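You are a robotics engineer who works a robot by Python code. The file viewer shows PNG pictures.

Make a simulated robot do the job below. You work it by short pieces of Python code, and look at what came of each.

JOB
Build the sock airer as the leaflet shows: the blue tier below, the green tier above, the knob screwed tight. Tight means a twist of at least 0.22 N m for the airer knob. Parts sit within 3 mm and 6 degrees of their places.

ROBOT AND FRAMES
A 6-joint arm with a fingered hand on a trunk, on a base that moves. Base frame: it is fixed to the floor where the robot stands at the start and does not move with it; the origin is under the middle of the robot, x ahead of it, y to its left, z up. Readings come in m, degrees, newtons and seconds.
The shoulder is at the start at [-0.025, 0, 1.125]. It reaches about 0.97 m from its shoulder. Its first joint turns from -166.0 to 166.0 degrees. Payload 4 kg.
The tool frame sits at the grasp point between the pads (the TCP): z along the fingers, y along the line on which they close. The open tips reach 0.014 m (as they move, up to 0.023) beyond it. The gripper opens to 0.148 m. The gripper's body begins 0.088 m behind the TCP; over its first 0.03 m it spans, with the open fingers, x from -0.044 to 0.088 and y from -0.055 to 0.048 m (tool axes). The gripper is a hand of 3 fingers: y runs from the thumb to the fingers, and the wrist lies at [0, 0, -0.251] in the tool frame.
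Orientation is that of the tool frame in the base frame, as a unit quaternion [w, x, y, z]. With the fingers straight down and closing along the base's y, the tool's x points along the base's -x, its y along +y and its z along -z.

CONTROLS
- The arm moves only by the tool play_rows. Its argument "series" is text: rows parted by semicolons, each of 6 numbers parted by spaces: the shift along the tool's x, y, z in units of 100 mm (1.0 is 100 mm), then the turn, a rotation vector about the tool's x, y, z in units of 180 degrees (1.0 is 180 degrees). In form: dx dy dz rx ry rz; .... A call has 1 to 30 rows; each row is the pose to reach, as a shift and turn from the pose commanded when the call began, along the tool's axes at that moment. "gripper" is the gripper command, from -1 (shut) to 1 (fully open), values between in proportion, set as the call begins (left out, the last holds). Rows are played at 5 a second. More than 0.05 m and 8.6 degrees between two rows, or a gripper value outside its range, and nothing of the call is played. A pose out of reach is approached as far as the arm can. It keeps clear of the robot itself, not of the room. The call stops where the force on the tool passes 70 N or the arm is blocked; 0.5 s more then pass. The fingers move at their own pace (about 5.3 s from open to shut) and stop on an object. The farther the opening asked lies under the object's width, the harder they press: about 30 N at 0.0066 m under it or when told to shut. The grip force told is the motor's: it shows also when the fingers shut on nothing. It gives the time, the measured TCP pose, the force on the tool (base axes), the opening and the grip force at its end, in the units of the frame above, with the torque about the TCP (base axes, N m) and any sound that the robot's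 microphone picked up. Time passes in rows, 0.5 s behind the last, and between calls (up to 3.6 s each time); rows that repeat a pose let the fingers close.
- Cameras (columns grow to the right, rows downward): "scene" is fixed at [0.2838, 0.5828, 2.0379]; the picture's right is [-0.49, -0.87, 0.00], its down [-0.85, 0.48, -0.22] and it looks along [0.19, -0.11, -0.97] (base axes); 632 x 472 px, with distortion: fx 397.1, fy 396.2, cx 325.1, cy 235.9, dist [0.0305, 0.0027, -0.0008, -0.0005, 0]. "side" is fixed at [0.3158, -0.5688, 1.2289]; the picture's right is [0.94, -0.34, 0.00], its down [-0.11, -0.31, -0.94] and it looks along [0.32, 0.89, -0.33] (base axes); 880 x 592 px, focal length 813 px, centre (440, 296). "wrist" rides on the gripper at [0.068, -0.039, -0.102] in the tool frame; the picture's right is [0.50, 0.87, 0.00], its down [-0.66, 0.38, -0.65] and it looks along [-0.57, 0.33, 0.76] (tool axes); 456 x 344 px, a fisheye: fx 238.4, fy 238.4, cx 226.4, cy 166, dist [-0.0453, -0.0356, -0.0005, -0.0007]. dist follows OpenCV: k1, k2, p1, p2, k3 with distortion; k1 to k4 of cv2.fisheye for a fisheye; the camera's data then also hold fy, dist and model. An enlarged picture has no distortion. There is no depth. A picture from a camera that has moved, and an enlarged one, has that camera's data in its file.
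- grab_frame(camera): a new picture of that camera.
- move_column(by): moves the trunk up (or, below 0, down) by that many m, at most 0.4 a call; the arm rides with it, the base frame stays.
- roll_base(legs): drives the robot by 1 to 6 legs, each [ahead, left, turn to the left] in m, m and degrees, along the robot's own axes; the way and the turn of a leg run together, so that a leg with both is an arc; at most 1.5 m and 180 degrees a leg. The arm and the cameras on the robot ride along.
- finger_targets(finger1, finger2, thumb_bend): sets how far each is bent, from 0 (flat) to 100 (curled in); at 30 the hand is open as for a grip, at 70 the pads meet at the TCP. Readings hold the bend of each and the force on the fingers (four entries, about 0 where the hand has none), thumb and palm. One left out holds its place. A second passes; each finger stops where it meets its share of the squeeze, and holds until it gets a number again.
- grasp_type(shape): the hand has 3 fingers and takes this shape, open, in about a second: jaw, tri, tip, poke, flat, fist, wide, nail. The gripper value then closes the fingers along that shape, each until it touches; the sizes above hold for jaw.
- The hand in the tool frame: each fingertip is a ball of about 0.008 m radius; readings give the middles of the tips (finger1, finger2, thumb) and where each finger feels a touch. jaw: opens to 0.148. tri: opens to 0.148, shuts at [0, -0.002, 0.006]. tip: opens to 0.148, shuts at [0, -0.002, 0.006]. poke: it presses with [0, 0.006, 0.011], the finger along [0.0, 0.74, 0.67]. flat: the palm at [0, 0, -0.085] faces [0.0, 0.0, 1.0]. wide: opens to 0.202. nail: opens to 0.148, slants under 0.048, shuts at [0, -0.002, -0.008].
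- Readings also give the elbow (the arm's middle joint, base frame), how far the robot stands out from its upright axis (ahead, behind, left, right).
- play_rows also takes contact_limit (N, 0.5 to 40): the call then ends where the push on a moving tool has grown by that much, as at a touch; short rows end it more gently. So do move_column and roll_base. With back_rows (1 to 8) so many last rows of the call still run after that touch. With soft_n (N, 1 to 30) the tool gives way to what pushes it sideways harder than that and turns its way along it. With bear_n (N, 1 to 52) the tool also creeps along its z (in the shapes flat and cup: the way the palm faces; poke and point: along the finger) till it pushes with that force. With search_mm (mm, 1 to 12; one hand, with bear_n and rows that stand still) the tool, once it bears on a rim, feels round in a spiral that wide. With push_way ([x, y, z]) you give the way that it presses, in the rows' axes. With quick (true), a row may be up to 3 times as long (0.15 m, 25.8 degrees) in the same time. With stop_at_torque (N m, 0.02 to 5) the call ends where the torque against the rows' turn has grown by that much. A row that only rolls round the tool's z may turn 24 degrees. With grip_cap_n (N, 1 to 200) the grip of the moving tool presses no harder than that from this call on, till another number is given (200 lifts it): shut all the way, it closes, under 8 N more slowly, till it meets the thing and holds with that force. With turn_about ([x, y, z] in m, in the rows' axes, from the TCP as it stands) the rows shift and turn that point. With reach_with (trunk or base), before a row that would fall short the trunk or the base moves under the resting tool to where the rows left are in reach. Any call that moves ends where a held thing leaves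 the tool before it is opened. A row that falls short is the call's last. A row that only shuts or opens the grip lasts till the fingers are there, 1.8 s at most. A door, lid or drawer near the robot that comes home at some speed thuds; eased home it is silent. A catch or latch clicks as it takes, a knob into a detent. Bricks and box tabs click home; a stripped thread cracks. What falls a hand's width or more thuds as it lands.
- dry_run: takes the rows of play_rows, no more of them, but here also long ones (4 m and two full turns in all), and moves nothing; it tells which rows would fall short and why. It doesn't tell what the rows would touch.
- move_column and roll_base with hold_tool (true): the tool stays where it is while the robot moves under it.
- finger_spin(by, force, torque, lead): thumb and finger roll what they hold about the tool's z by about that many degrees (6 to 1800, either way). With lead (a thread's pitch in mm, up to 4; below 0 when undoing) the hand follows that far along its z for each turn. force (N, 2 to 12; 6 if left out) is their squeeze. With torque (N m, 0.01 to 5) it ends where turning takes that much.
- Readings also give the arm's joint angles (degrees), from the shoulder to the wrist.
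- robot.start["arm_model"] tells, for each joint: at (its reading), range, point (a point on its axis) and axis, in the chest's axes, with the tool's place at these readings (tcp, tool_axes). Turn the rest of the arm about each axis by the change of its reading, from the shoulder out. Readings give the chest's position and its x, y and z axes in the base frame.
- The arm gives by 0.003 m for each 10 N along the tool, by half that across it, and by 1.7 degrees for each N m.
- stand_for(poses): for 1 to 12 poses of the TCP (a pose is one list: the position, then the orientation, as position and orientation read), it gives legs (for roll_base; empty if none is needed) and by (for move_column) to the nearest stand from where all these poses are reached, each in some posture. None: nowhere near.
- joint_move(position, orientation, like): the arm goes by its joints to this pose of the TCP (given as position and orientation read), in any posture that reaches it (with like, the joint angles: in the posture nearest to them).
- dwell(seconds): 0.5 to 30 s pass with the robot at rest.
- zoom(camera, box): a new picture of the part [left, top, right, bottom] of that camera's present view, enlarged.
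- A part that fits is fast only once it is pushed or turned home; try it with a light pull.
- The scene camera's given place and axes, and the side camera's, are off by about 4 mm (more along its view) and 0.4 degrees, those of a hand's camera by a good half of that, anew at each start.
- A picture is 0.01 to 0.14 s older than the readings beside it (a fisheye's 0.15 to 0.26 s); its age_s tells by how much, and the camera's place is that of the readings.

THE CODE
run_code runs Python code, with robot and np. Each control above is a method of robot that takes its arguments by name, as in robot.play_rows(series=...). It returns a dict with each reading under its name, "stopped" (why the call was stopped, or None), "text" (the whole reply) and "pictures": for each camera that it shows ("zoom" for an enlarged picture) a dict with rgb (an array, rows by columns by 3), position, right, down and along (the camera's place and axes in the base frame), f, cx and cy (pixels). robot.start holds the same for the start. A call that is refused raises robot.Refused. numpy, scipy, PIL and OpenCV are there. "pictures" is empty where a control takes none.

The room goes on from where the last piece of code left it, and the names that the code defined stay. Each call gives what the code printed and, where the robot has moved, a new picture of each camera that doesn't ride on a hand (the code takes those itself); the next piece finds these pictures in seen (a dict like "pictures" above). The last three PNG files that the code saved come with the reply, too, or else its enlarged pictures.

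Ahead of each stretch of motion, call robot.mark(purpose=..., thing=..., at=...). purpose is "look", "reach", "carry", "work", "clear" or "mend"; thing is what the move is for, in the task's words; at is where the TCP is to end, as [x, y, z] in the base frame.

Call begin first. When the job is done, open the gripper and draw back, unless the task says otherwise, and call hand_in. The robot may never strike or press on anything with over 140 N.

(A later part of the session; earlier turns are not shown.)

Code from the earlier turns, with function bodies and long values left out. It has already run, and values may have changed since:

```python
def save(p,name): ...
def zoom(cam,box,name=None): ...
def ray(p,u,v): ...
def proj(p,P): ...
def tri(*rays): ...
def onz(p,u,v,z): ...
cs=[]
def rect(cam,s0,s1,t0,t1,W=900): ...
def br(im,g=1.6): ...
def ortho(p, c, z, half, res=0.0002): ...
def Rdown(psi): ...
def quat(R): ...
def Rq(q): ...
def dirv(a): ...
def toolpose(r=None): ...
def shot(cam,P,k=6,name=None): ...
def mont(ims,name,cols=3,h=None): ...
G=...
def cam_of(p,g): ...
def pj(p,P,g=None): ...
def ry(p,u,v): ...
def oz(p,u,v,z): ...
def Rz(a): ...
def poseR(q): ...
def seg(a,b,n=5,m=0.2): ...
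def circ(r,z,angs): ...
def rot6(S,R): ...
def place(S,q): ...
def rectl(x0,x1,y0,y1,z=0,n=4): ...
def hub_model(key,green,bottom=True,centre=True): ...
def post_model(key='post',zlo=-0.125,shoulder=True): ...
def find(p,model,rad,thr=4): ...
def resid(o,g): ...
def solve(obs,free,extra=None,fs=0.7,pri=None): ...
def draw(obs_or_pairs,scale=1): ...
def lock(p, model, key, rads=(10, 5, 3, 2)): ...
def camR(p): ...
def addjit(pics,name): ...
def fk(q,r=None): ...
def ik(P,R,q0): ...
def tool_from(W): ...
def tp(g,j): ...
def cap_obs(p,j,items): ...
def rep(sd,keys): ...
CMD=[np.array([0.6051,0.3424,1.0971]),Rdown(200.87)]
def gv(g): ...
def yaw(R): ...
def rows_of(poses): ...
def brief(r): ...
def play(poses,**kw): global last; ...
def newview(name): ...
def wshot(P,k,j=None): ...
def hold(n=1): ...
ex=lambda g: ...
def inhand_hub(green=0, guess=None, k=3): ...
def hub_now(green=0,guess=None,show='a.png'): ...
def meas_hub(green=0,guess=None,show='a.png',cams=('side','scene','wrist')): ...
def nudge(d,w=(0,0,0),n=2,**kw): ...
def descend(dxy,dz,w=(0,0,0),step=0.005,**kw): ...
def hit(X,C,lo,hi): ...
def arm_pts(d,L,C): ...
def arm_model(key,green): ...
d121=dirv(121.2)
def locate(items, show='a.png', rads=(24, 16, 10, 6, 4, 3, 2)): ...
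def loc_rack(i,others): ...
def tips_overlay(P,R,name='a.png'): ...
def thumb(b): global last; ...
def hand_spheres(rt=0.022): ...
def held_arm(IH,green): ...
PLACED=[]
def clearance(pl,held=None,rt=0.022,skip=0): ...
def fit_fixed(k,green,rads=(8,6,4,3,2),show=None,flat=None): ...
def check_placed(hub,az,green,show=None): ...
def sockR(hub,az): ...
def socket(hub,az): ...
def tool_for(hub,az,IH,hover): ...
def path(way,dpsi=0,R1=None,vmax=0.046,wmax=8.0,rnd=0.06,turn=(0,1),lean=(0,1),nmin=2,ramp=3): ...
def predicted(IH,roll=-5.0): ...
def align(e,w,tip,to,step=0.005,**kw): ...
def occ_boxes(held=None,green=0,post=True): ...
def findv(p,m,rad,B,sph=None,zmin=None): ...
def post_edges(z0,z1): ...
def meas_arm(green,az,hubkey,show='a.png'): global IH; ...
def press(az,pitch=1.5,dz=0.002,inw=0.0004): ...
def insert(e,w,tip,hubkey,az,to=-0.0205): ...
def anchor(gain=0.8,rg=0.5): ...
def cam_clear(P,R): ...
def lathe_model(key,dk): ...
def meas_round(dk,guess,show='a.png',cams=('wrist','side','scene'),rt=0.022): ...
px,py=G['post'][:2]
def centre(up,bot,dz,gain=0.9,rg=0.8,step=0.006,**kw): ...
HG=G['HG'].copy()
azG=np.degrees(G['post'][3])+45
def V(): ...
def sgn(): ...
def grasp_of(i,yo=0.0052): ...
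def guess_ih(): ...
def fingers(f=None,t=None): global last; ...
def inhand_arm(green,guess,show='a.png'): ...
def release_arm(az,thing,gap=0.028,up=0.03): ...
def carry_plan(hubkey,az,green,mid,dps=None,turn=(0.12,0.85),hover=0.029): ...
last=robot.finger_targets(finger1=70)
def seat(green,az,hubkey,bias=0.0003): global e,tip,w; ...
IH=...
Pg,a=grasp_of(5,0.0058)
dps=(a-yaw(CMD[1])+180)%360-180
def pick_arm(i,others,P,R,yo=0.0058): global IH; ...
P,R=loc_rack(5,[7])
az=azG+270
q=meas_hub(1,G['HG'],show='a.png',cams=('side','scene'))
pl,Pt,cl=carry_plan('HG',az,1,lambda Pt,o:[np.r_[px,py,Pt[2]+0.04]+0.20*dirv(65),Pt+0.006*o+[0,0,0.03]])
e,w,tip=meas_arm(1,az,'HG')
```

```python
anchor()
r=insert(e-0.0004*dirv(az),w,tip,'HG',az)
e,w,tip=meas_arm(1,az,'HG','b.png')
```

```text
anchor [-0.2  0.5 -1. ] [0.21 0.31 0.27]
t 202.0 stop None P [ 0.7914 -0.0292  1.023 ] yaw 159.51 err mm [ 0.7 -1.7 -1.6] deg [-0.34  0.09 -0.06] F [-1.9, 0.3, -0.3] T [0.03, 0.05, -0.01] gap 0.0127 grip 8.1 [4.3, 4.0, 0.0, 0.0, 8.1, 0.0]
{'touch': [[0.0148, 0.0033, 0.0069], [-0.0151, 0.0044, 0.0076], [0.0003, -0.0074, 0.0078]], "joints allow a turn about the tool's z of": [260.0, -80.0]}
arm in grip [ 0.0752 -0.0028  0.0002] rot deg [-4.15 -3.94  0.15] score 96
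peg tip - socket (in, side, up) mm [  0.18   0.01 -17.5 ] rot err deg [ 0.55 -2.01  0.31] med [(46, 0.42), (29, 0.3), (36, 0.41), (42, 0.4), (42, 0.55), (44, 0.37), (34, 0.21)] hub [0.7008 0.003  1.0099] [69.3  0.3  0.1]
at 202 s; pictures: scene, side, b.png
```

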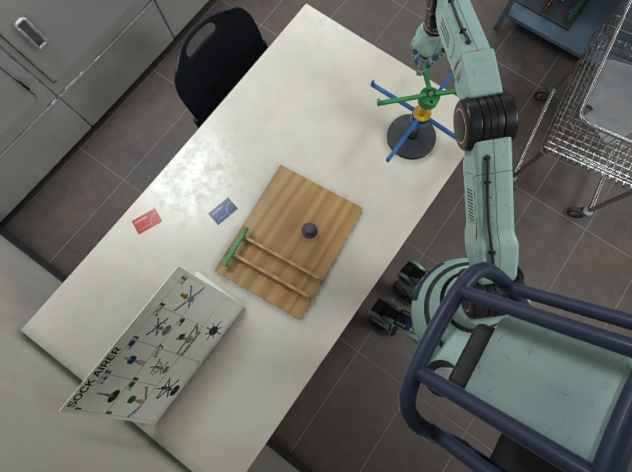

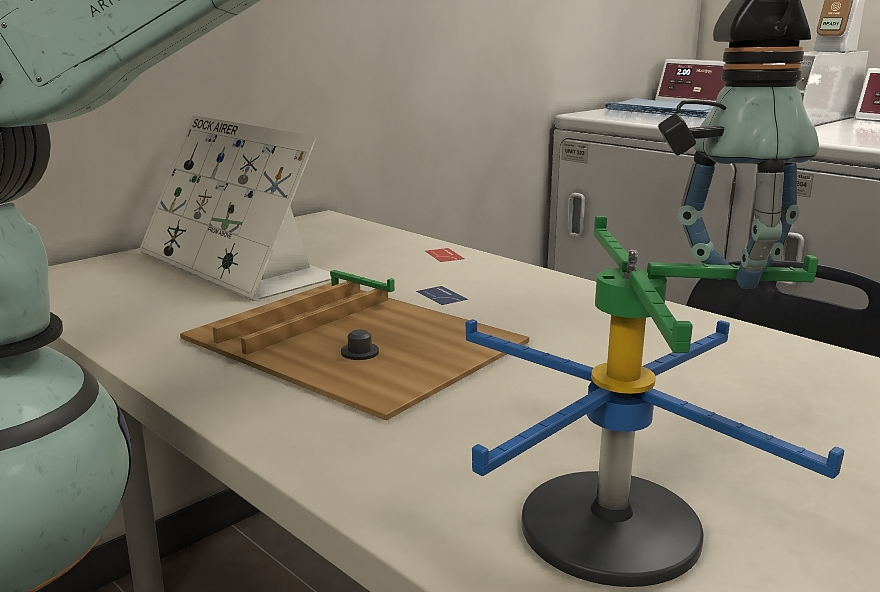

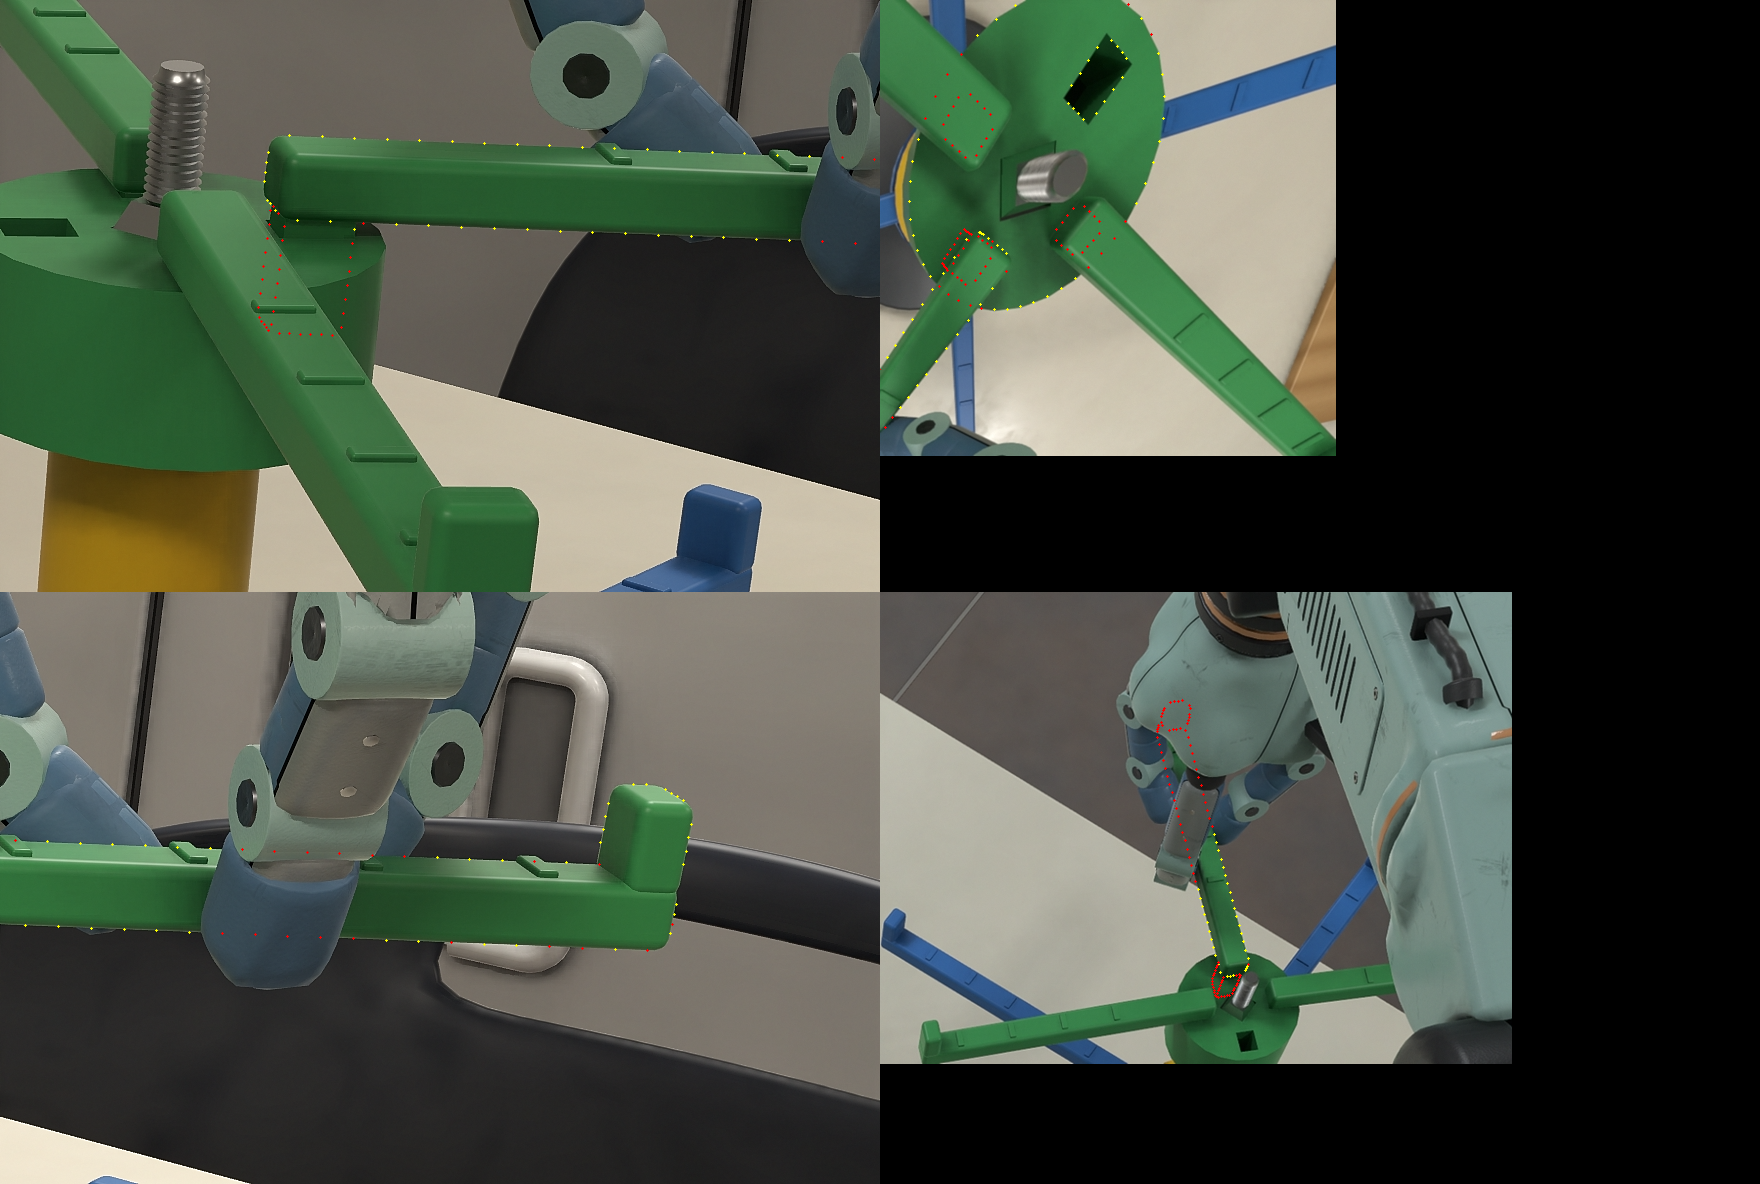

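```python
robot.mark(purpose="work", thing="green arm", at=[float(v) for v in CMD[0]-[0,0,0.001]])
r=press(az,pitch=2.2,dz=0.0008,inw=0.0012)
e,w,tip=meas_arm(1,az,'HG','b.png')
```

```text
t 202.9 stop None P [ 0.7892 -0.0301  1.024 ] yaw 159.44 err mm [-0.4 -3.   0.2] deg [-0.43 -0.03 -0.15] F [0.7, 1.0, 0.5] T [0.07, 0.08, -0.05] gap 0.0126 grip 9.7 [5.9, 3.8, 0.1, 0.1, 9.3, 0.0]
{'touch': [[0.0155, 0.0035, 0.0061], [-0.0148, 0.0036, 0.0073], [0.0005, -0.0079, 0.0082]], "joints allow a turn about the tool's z of": [260.0, -80.0]}
arm in grip [ 0.0749 -0.0029 -0.0004] rot deg [-3.39 -4.15  0.34] score 95
peg tip - socket (in, side, up) mm [  0.1    0.24 -19.85] rot err deg [ 1.13 -1.11  0.4 ] med [(46, 0.46), (27, 0.43), (41, 0.53), (43, 0.43), (32, 0.37), (45, 0.5), (27, 0.32)] hub [0.7008 0.003  1.0099] [69.4  0.3  0.1]
at 203 s; pictures: scene, side, b.png
```

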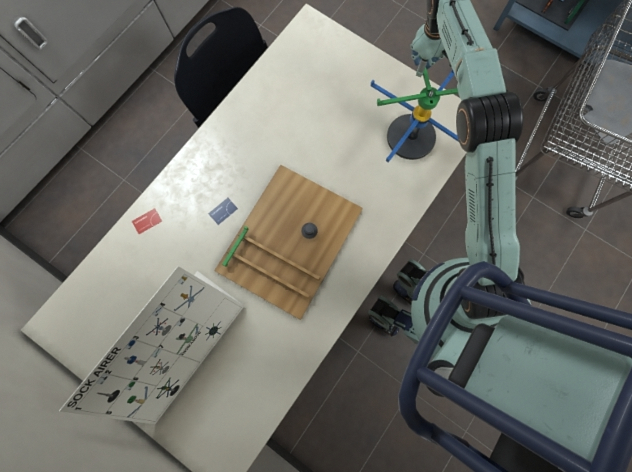

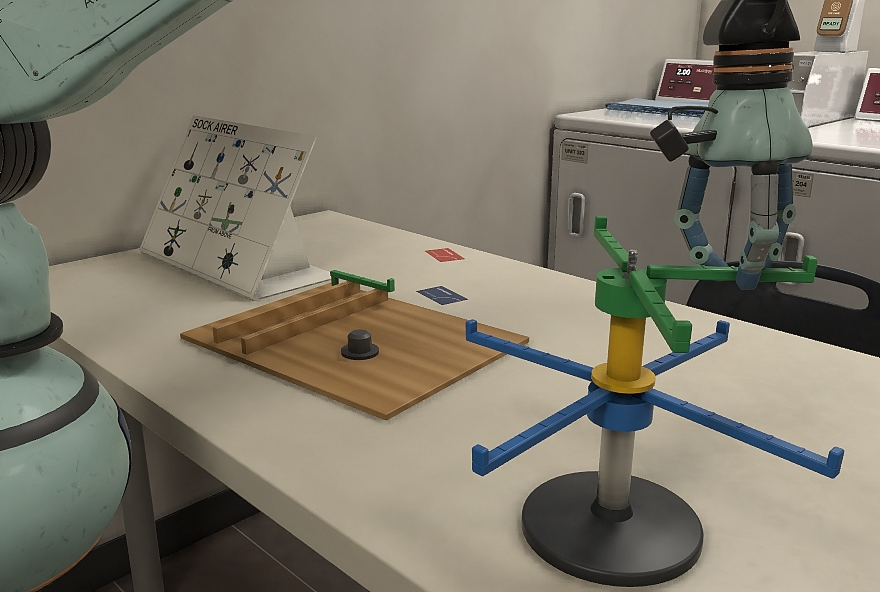

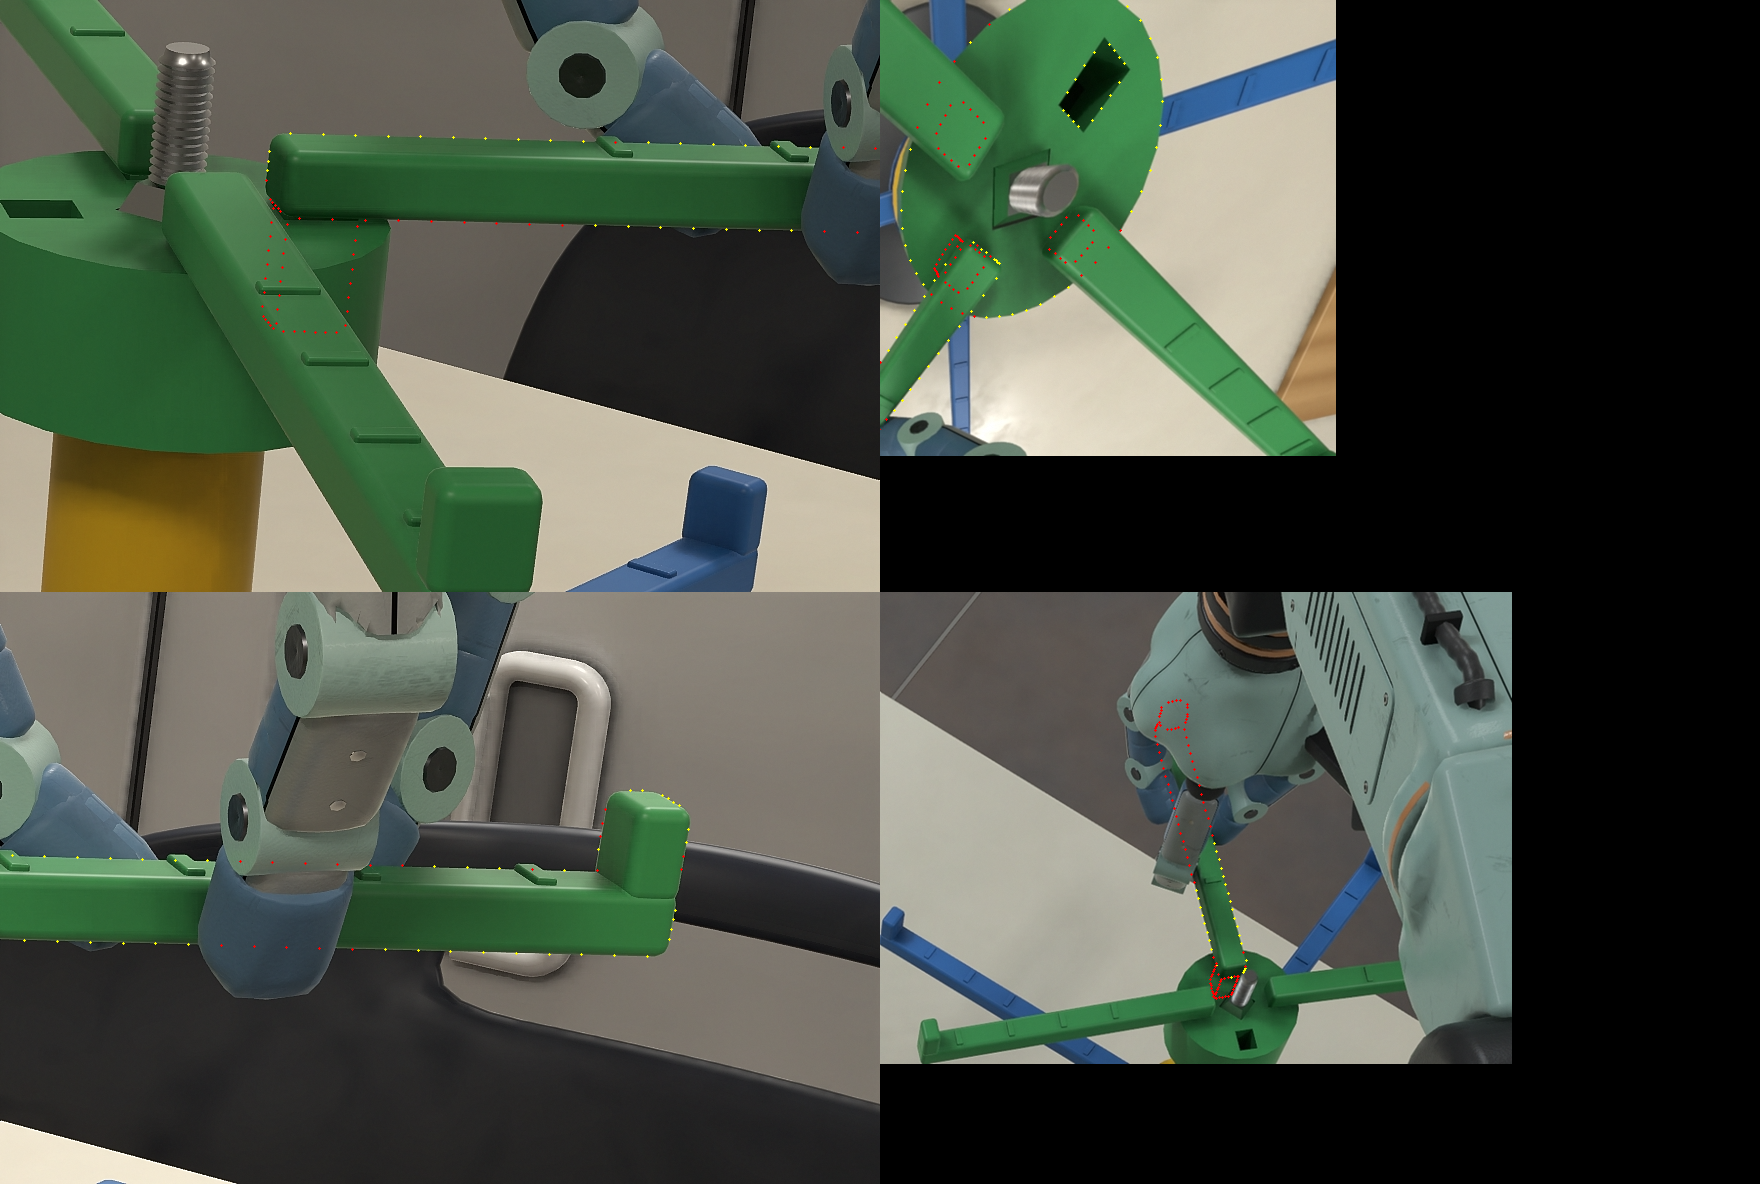

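```python
release_arm(az,'green arm',gap=0.027)
PLACED.append((socket(HG,az)+[0,0,.005],socket(HG,az)+0.131*dirv(az)))
old=G['a7'].copy();fit_fixed('a7',1,flat=0.8002);print(G['a7']-old)
Pg,a=grasp_of(7,0.0058)
dps=(a-yaw(CMD[1])+180)%360-180
pl=path([CMD[0]+0.1*dirv(100)+[0,0,0.035],CMD[0]+0.25*dirv(100)+[0,0,0.02],Pg+[0,0,0.10],Pg+[0,0,0.022]],dpsi=dps,R1=Rdown(a),turn=(0.05,0.85),lean=(0,0.6))
print(len(pl),dps,clearance(pl));print(robot.dry_run(series=rows_of(pl))['text'][:300])
```

```text
t 204.5 stop None P [ 0.7958 -0.0299  1.0531] yaw 159.44 err mm [-0.4 -3.4 -0.7] deg [-0.33 -0.16 -0.14] F [-0.5, 0.0, 0.5] T [-0.04, 0.04, 0.0] gap 0.0261 grip 0.0 [0.0, 0.1, 0.1, 0.1, 0.1, 0.1]
{"joints allow a turn about the tool's z of": [260.0, -80.0]}
[-0.      0.      0.      0.0003]
22 -38.36788883954111 {'post': (0.058, 0), 'rack': (-0.008, 21), 'leaflet': (0.052, 21), 'stack': (0.051, 1), 'arm4': (0.028, 5), 'arm6': (0.017, 0)}
every row is in reach
fingertips at the last pose, as now bent (base frame): [[0.657, 0.723, 0.815], [0.677, 0.692, 0.815], [0.639, 0.692, 0.815]]
at 205 s; pictures: scene, side, 1165_zoom.png, 1166_zoom.png
```

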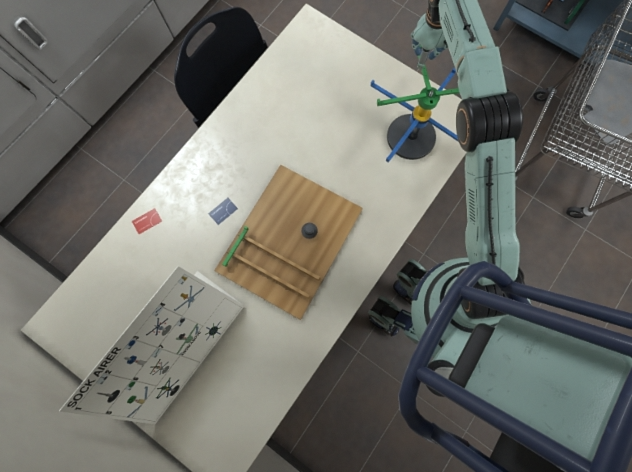

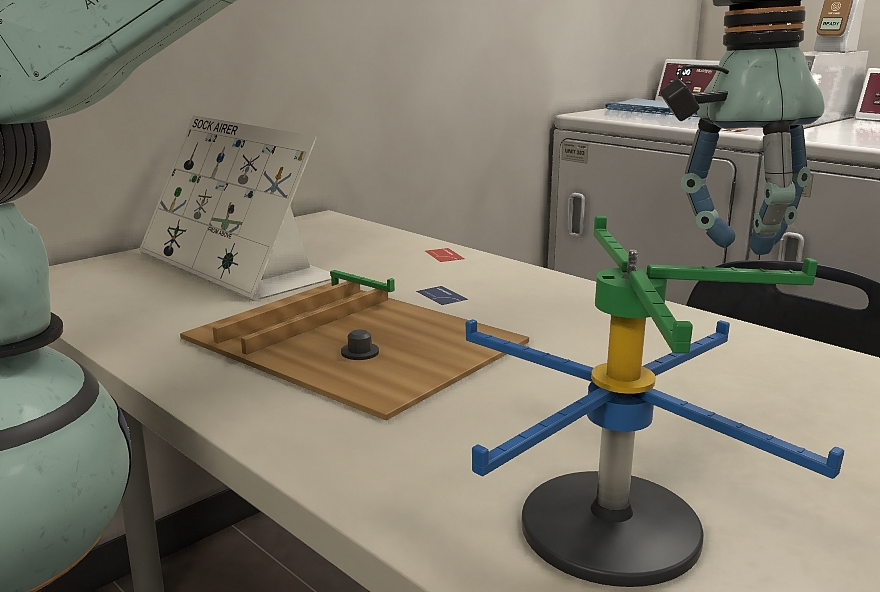

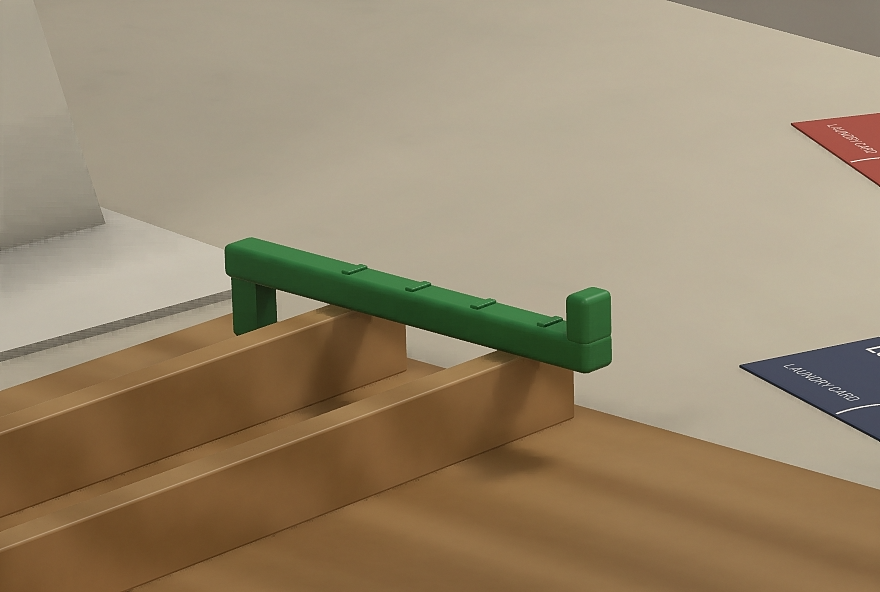

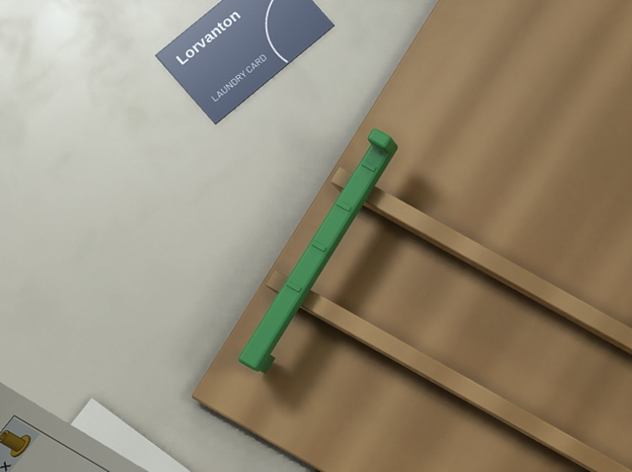

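```python
c2=clearance(pl+[(Pg,Rdown(a))]);print(c2,cs)
assert c2.get('leaflet',(1,))[0]>0.03
robot.mark(purpose="reach", thing="green arm", at=[float(v) for v in Pg])
play(pl)
P,R=loc_rack(7,[]);print(P-Pg)
```

```text
{'post': (0.058, 0), 'rack': (-0.03, 22), 'leaflet': (0.051, 22), 'stack': (0.051, 1), 'arm4': (0.028, 5), 'arm6': (0.017, 0)} [array([0.4253, 1.2143, 1.0262]), array([0.6019, 0.835 , 1.0255]), array([0.4651, 0.7726, 0.7632]), array([0.2901, 1.151 , 0.7646])]
t 209.4 stop None P [0.6571 0.7005 0.8221] yaw 121.18 err mm [ 2.3 -5.7 -3.5] deg [-0.21 -0.14 -0.02] F [-0.3, 0.3, -0.2] T [0.03, 0.03, 0.0] gap 0.0261 grip 0.0 [0.0, 0.2, 0.0, 0.0, 0.1, 0.0]
{"joints allow a turn about the tool's z of": [150.0, -180.0]}
tool [0.6575 0.7032 0.8212] yaw 121.46 z [ 0.0013 -0.0042] jt [ 0.0011  0.0016 -0.0009  0.0005  0.003   0.0043] med [np.float64(0.27), np.float64(0.48)] vs CMD [ 2.8 -3.  -4.4]
[ 0.0028 -0.003   0.0176]
at 209 s; pictures: scene, side, a.png
```

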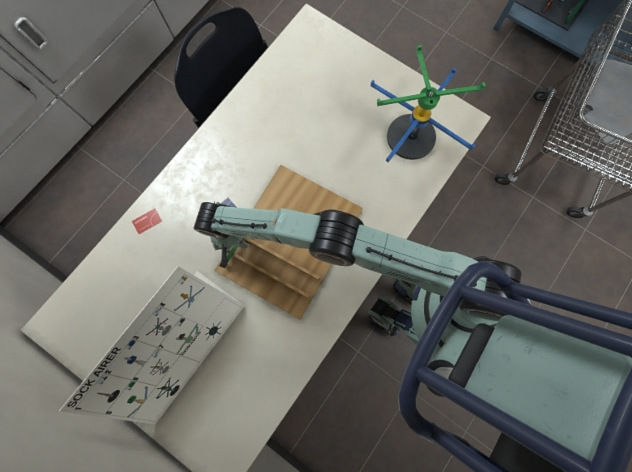

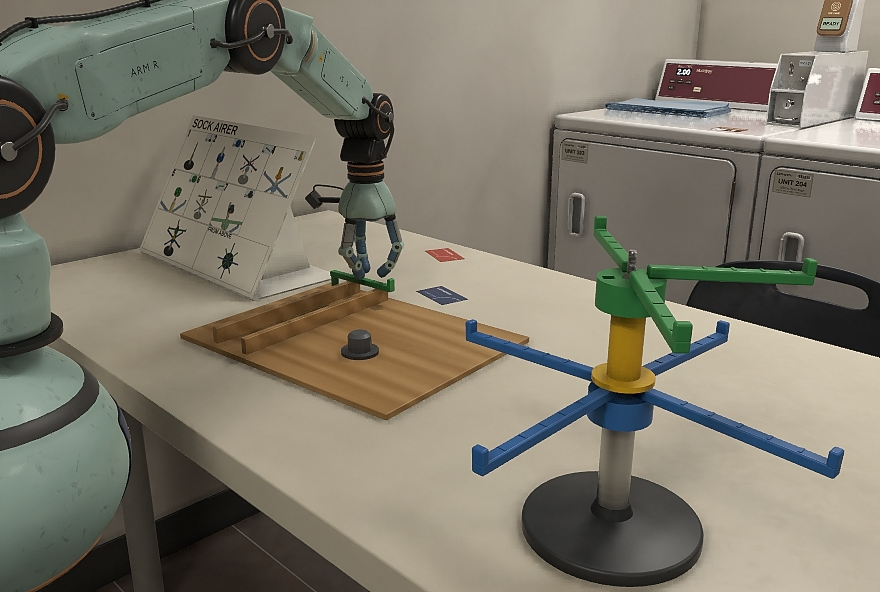

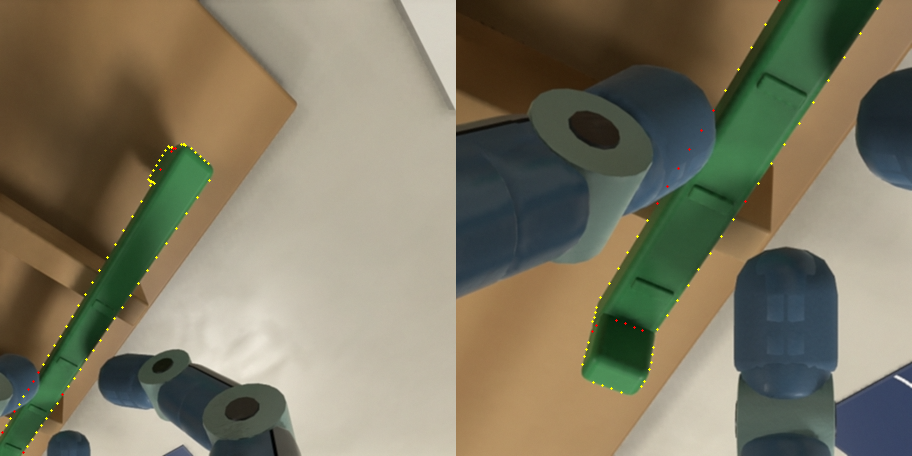

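```python
ok=pick_arm(7,[],P,R);print(ok)
if ok:
    check_placed(HG,azG+270,1)
    az=azG+90
    q=meas_hub(1,G['HG'],show='b.png',cams=('side','scene'));print(q-G['HG'])
```

```text
t 210.7 stop None P [0.6547 0.7056 0.804 ] yaw 121.18 err mm [ 2.3 -3.  -3.6] deg [-0.26  0.01 -0.02] F [0.0, -0.4, 0.0] T [0.02, 0.01, -0.01] gap 0.0262 grip 0.0 [0.2, 0.1, 0.0, 0.0, 0.0, 0.1]
{"joints allow a turn about the tool's z of": [150.0, -180.0]}
tool [0.6557 0.7084 0.8037] yaw 121.34 z [-0.0018 -0.0045] jt [0.001  0.0014 0.0004 0.0005 0.0022 0.0028] med [np.float64(0.17), np.float64(0.31)] vs CMD [ 3.3 -0.2 -3.9]
bar in tool [ 0.0711 -0.0076  0.0034]
anchor [ 3.3 -0.2 -3.9] [-0.26  0.1   0.14]
t 211.9 stop None P [0.6545 0.7056 0.8044] yaw 121.18 err mm [ 0.1 -2.9 -0.9] deg [-0.11 -0.18 -0.08] F [-0.5, -0.8, 0.4] T [0.04, 0.01, 0.02] gap 0.0125 grip 10.3 [4.2, 5.3, 0.1, 0.0, 9.8, 0.0]
{'mean force': [-0.04, -0.13, 0.86], 'touch': [[0.014, 0.0054, 0.0058], [-0.0148, 0.0043, 0.0057], [0.0004, -0.0062, 0.008]]}
[[0.0155, 0.0102, 0.0058], [-0.0148, 0.01, 0.0064], [0.0, -0.0134, 0.0079]] [64.0, 64.0, 70.0]
arm in grip [ 0.0716 -0.0019  0.0037] rot deg [-3.05 -0.06 -0.57] score 114
True
placed az 340: off mm [-1.35 -0.95  0.13] yaw,roll,pitch [ 0.03  2.02 -2.53] 179
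hub [0.7009 0.0032 1.0097] off mm [0.62 0.06] sd [0.06 0.07 0.04] yaw 44.91 up [ 0.0053 -0.0011]
[ 0.0001  0.0002 -0.0002  0.0021 -0.0008 -0.0008]
at 212 s; pictures: scene, side, a.png, b.png
```

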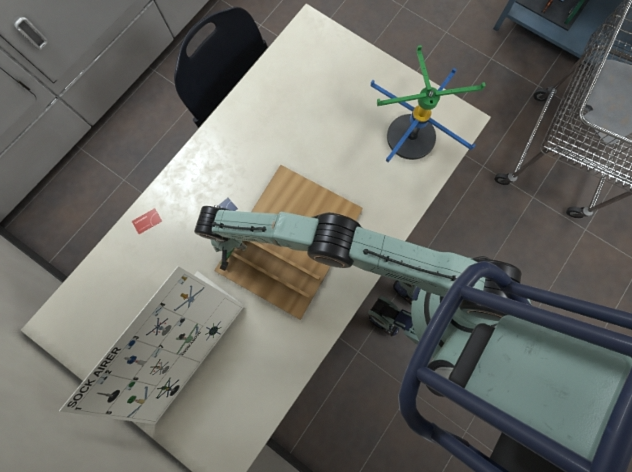

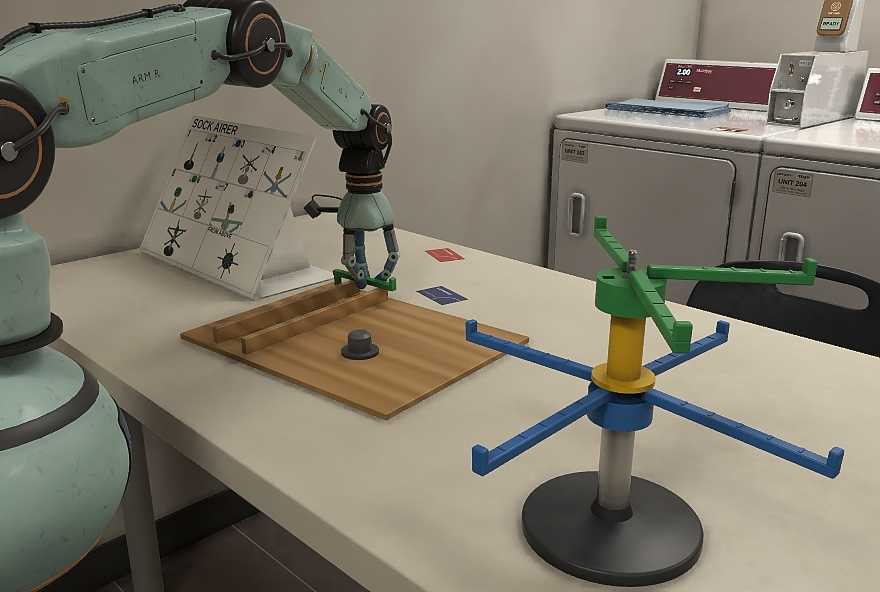

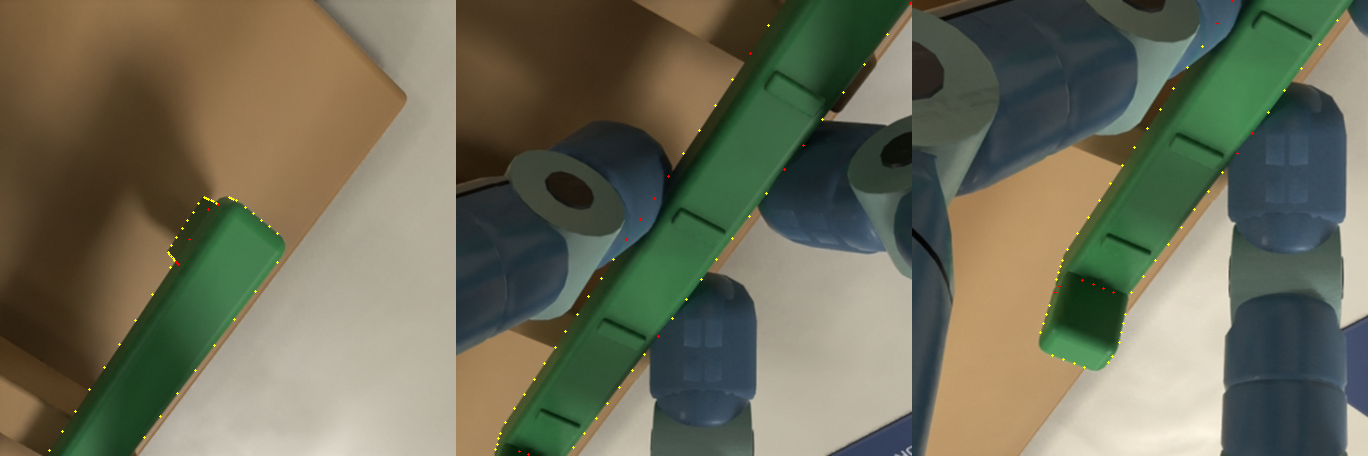

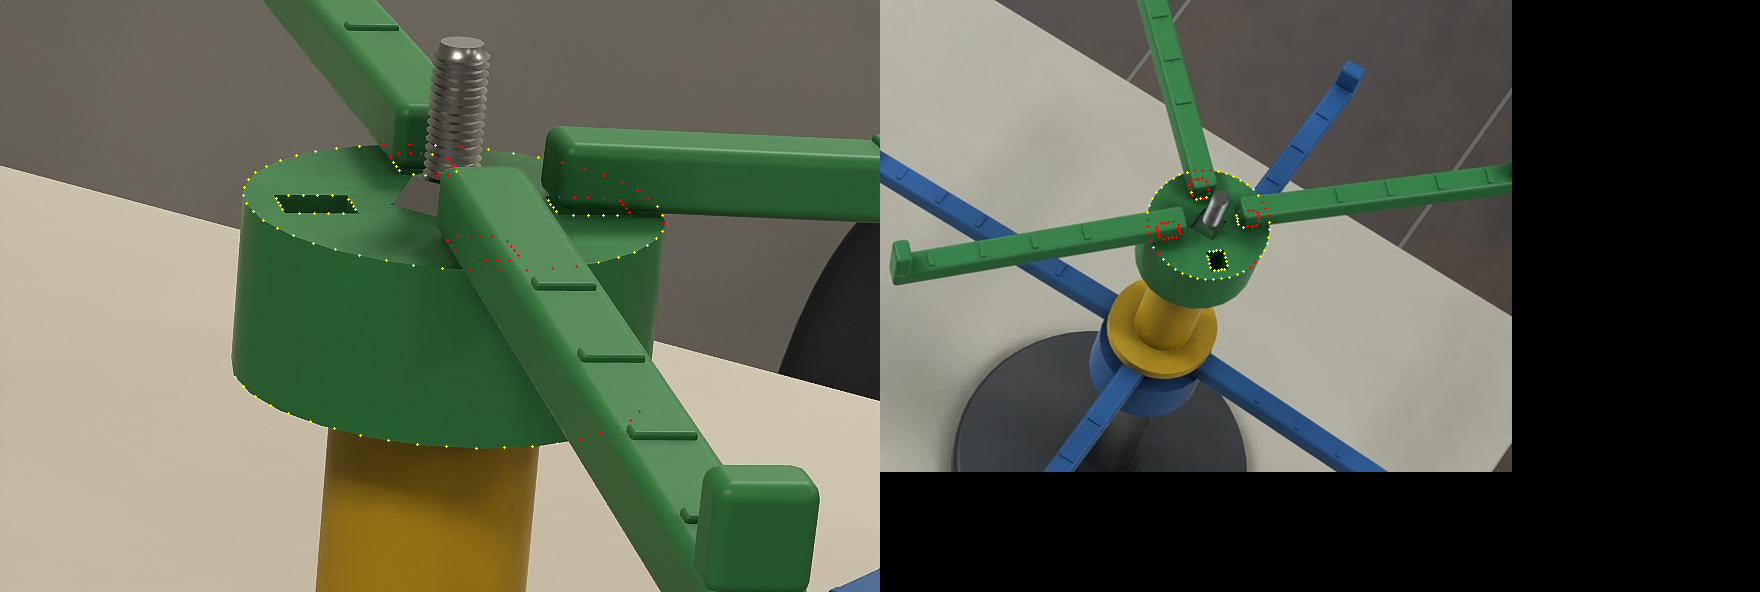

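```python
G['HG']=q.copy()
Pt,Rt=tool_for(G['HG'],az,IH,0.029);o=dirv(az)
dps=(yaw(Rt)-yaw(CMD[1])+180)%360-180
pl=path([CMD[0]+[0,0,0.10],np.r_[px,py,Pt[2]+0.025]+0.2*dirv(118),Pt+0.008*o+[0,0,0.02],Pt+0.001*o],dpsi=dps,R1=Rt,turn=(0.14,0.88),lean=(0.3,1),wmax=8.5,ramp=3.5)
print(len(pl),dps,clearance(pl,held_arm(IH,1),skip=4),clearance(pl[:5]));print(robot.dry_run(series=rows_of(pl))['text'][:300])
print([np.round(p,3) for p,_ in pl[:7]])
```

```text
26 -141.16012632988352 {'post': (0.006, 25), 'rack': (0.043, 4), 'stack': (0.007, 25), 'arm4': (0.015, 25), 'arm5': (0.015, 25), 'arm6': (0.026, 25)} {'rack': (-0.028, 0), 'leaflet': (0.049, 1)}
every row is in reach
fingertips at the last pose, as now bent (base frame): [[0.622, 0.015, 1.046], [0.594, 0.026, 1.046], [0.616, 0.042, 1.045]]
[array([0.654, 0.709, 0.81 ]), array([0.654, 0.709, 0.826]), array([0.654, 0.709, 0.851]), array([0.654, 0.702, 0.886]), array([0.652, 0.678, 0.911]), array([0.649, 0.646, 0.926]), array([0.646, 0.612, 0.937])]
at 212 s; pictures: scene, side
```

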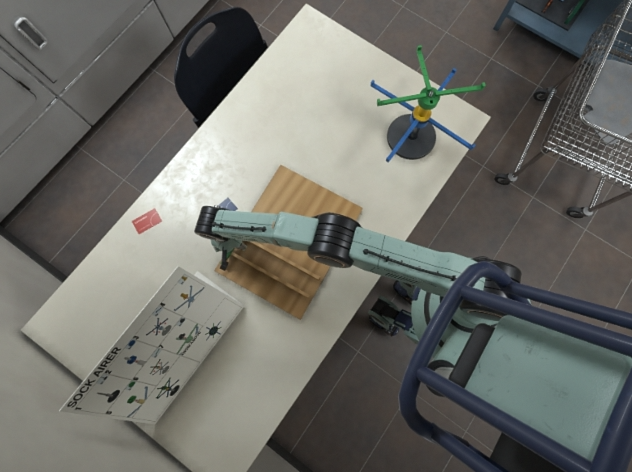

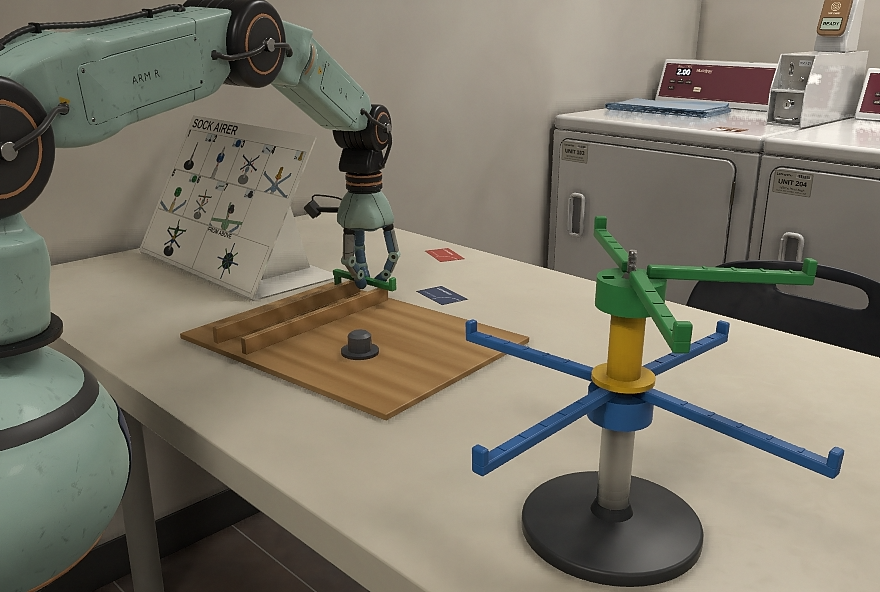

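```python
robot.mark(purpose="carry", thing="green arm", at=[float(v) for v in Pt-[0,0,0.030]])
r=play(pl)
e,w,tip=meas_arm(1,az,'HG')
```

```text
t 217.4 stop None P [0.6131 0.0307 1.0529] yaw -20.27 err mm [-0.7 -2.   0. ] deg [-0.23  0.23 -0.37] F [0.4, 0.1, -0.1] T [-0.05, -0.02, 0.0] gap 0.0125 grip 9.6 [4.4, 5.2, 0.1, 0.0, 9.6, 0.0]
{'touch': [[0.0147, 0.0051, 0.0058], [-0.0148, 0.0039, 0.0055], [0.0006, -0.0067, 0.0084]], "joints allow a turn about the tool's z of": [90.0, -250.0]}
arm in grip [ 0.0718 -0.0003  0.0043] rot deg [-4.34  0.6  -1.39] score 106
peg tip - socket (in, side, up) mm [-3.41 -2.59  9.86] rot err deg [-2.06  0.23 -0.85] med [(14, 0.49), (46, 0.56), (39, 0.4), (46, 0.27), (59, 0.15), (41, 0.26), (65, 0.32)] hub [0.7009 0.0031 1.0098] [69.5  0.3  0. ]
at 217 s; pictures: scene, side, a.png
```

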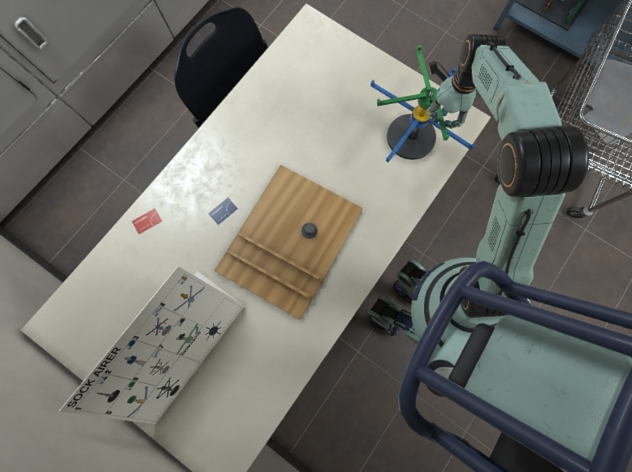

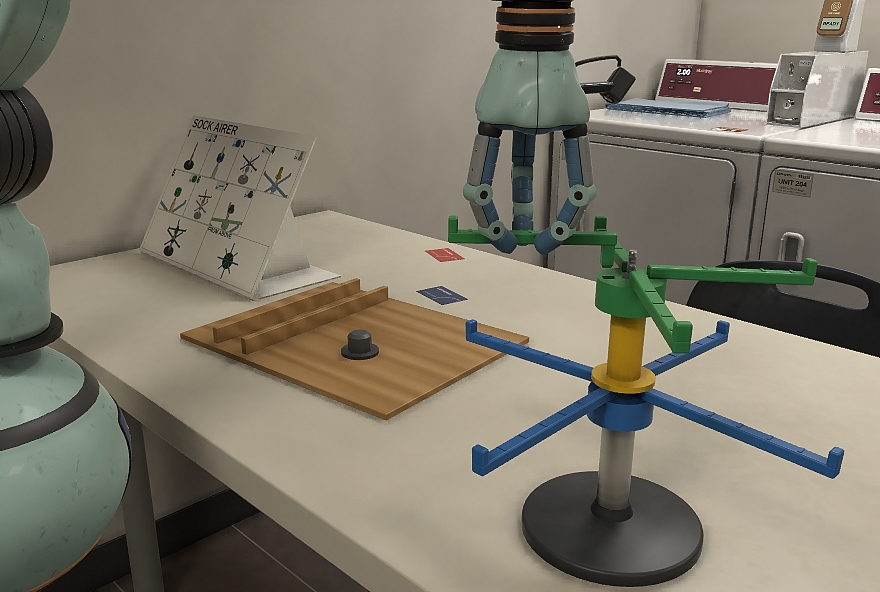

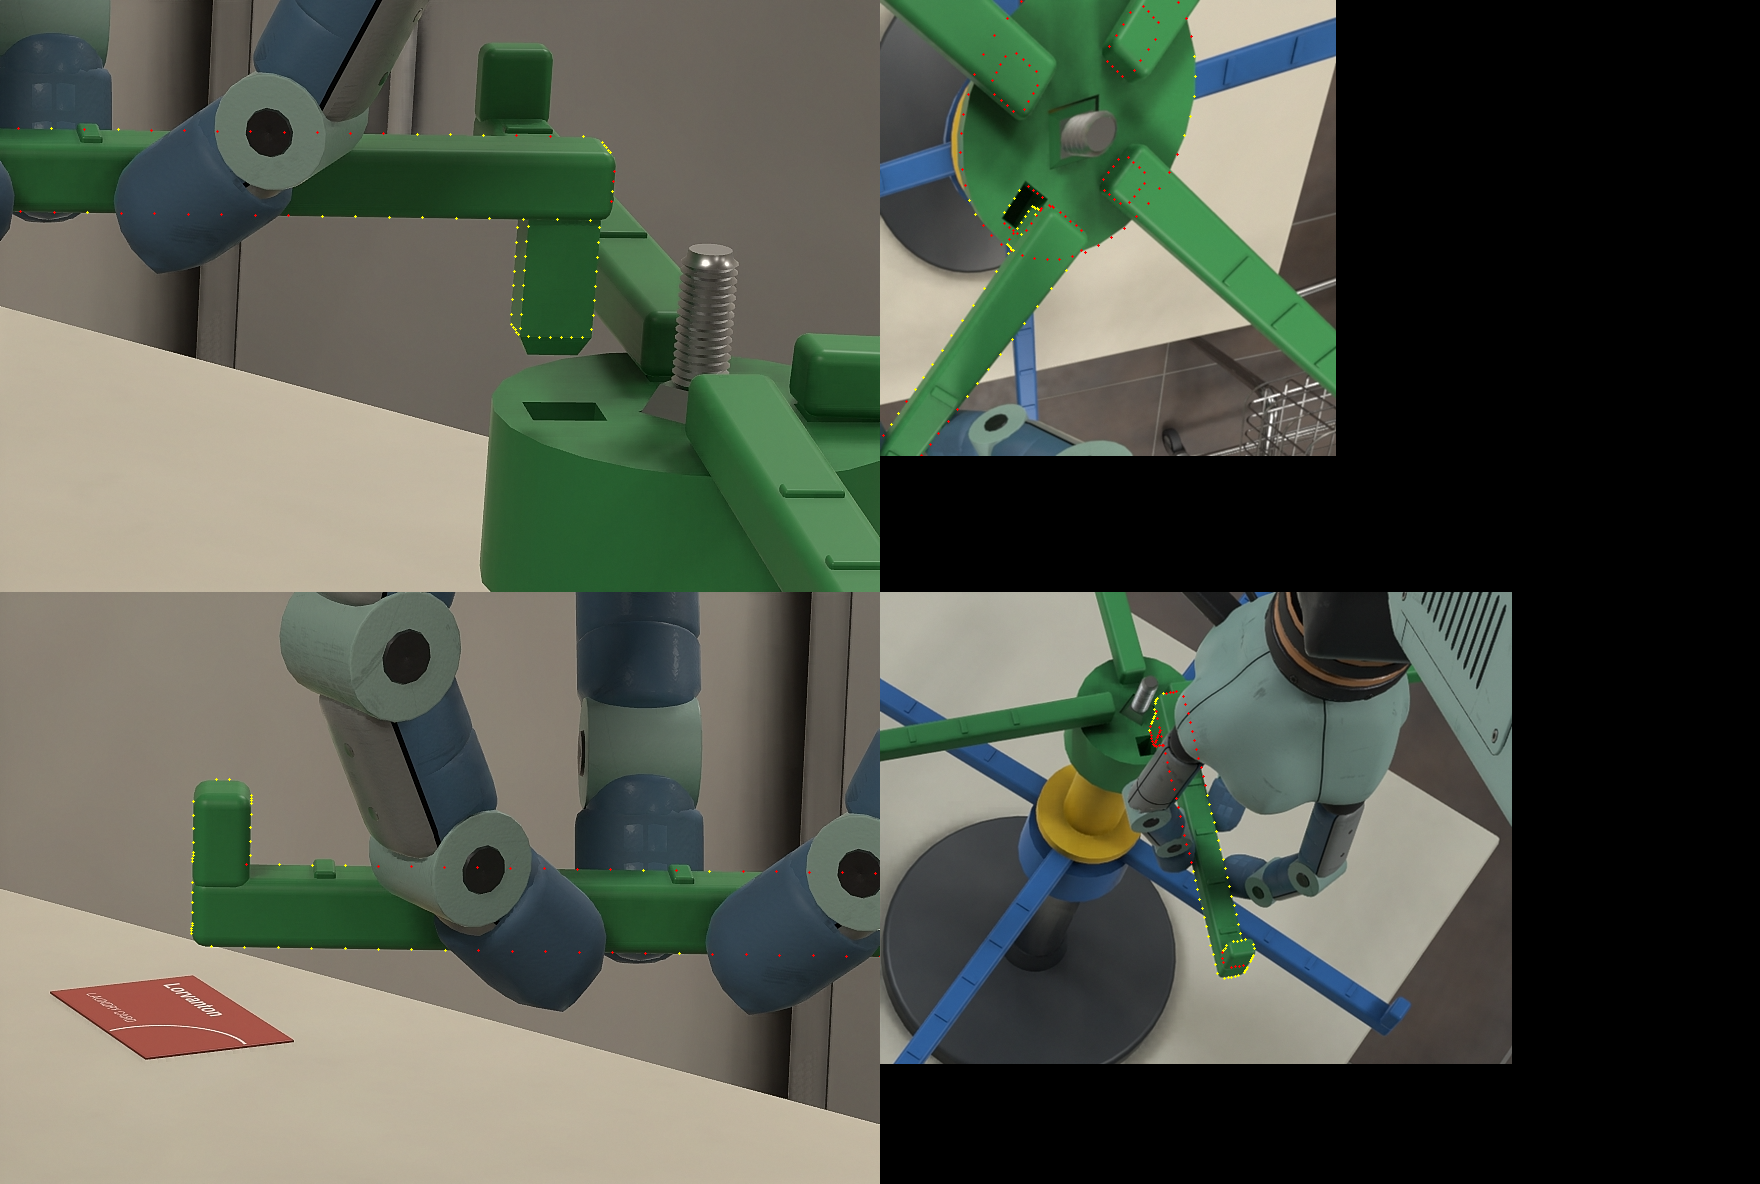

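```python
anchor()
r=align(e-0.0002*dirv(az),w,tip,0.003,contact_limit=4)
e,w,tip=meas_arm(1,az,'HG')
print(G['jt'])
```

```text
anchor [-2.1  0.7  0.8] [-0.46  0.1  -0.18]
t 218.2 stop None P [0.6151 0.0299 1.0449] yaw -19.25 err mm [-0.  -2.6 -1.4] deg [-0.1  -0.15 -0.1 ] F [0.7, 0.3, 0.2] T [0.03, 0.01, 0.02] gap 0.0125 grip 10.7 [4.5, 5.1, 0.0, 0.0, 9.6, 0.0]
{'touch': [[0.0148, 0.0051, 0.0063], [-0.0149, 0.0039, 0.0063], [0.0001, -0.0068, 0.0081]], "joints allow a turn about the tool's z of": [90.0, -240.0]}
arm in grip [ 0.0718 -0.0003  0.0044] rot deg [-4.4   0.65 -1.42] score 108
peg tip - socket (in, side, up) mm [-0.47 -0.01  1.69] rot err deg [ 0.12 -0.19  0.2 ] med [(23, 0.45), (49, 0.53), (39, 0.25), (44, 0.23), (58, 0.24), (42, 0.31), (79, 0.45)] hub [0.7008 0.0031 1.0098] [69.5  0.3  0.1]
[-0.0033  0.0035  0.0012 -0.0034 -0.005   0.0052]
at 218 s; pictures: scene, side, a.png
```

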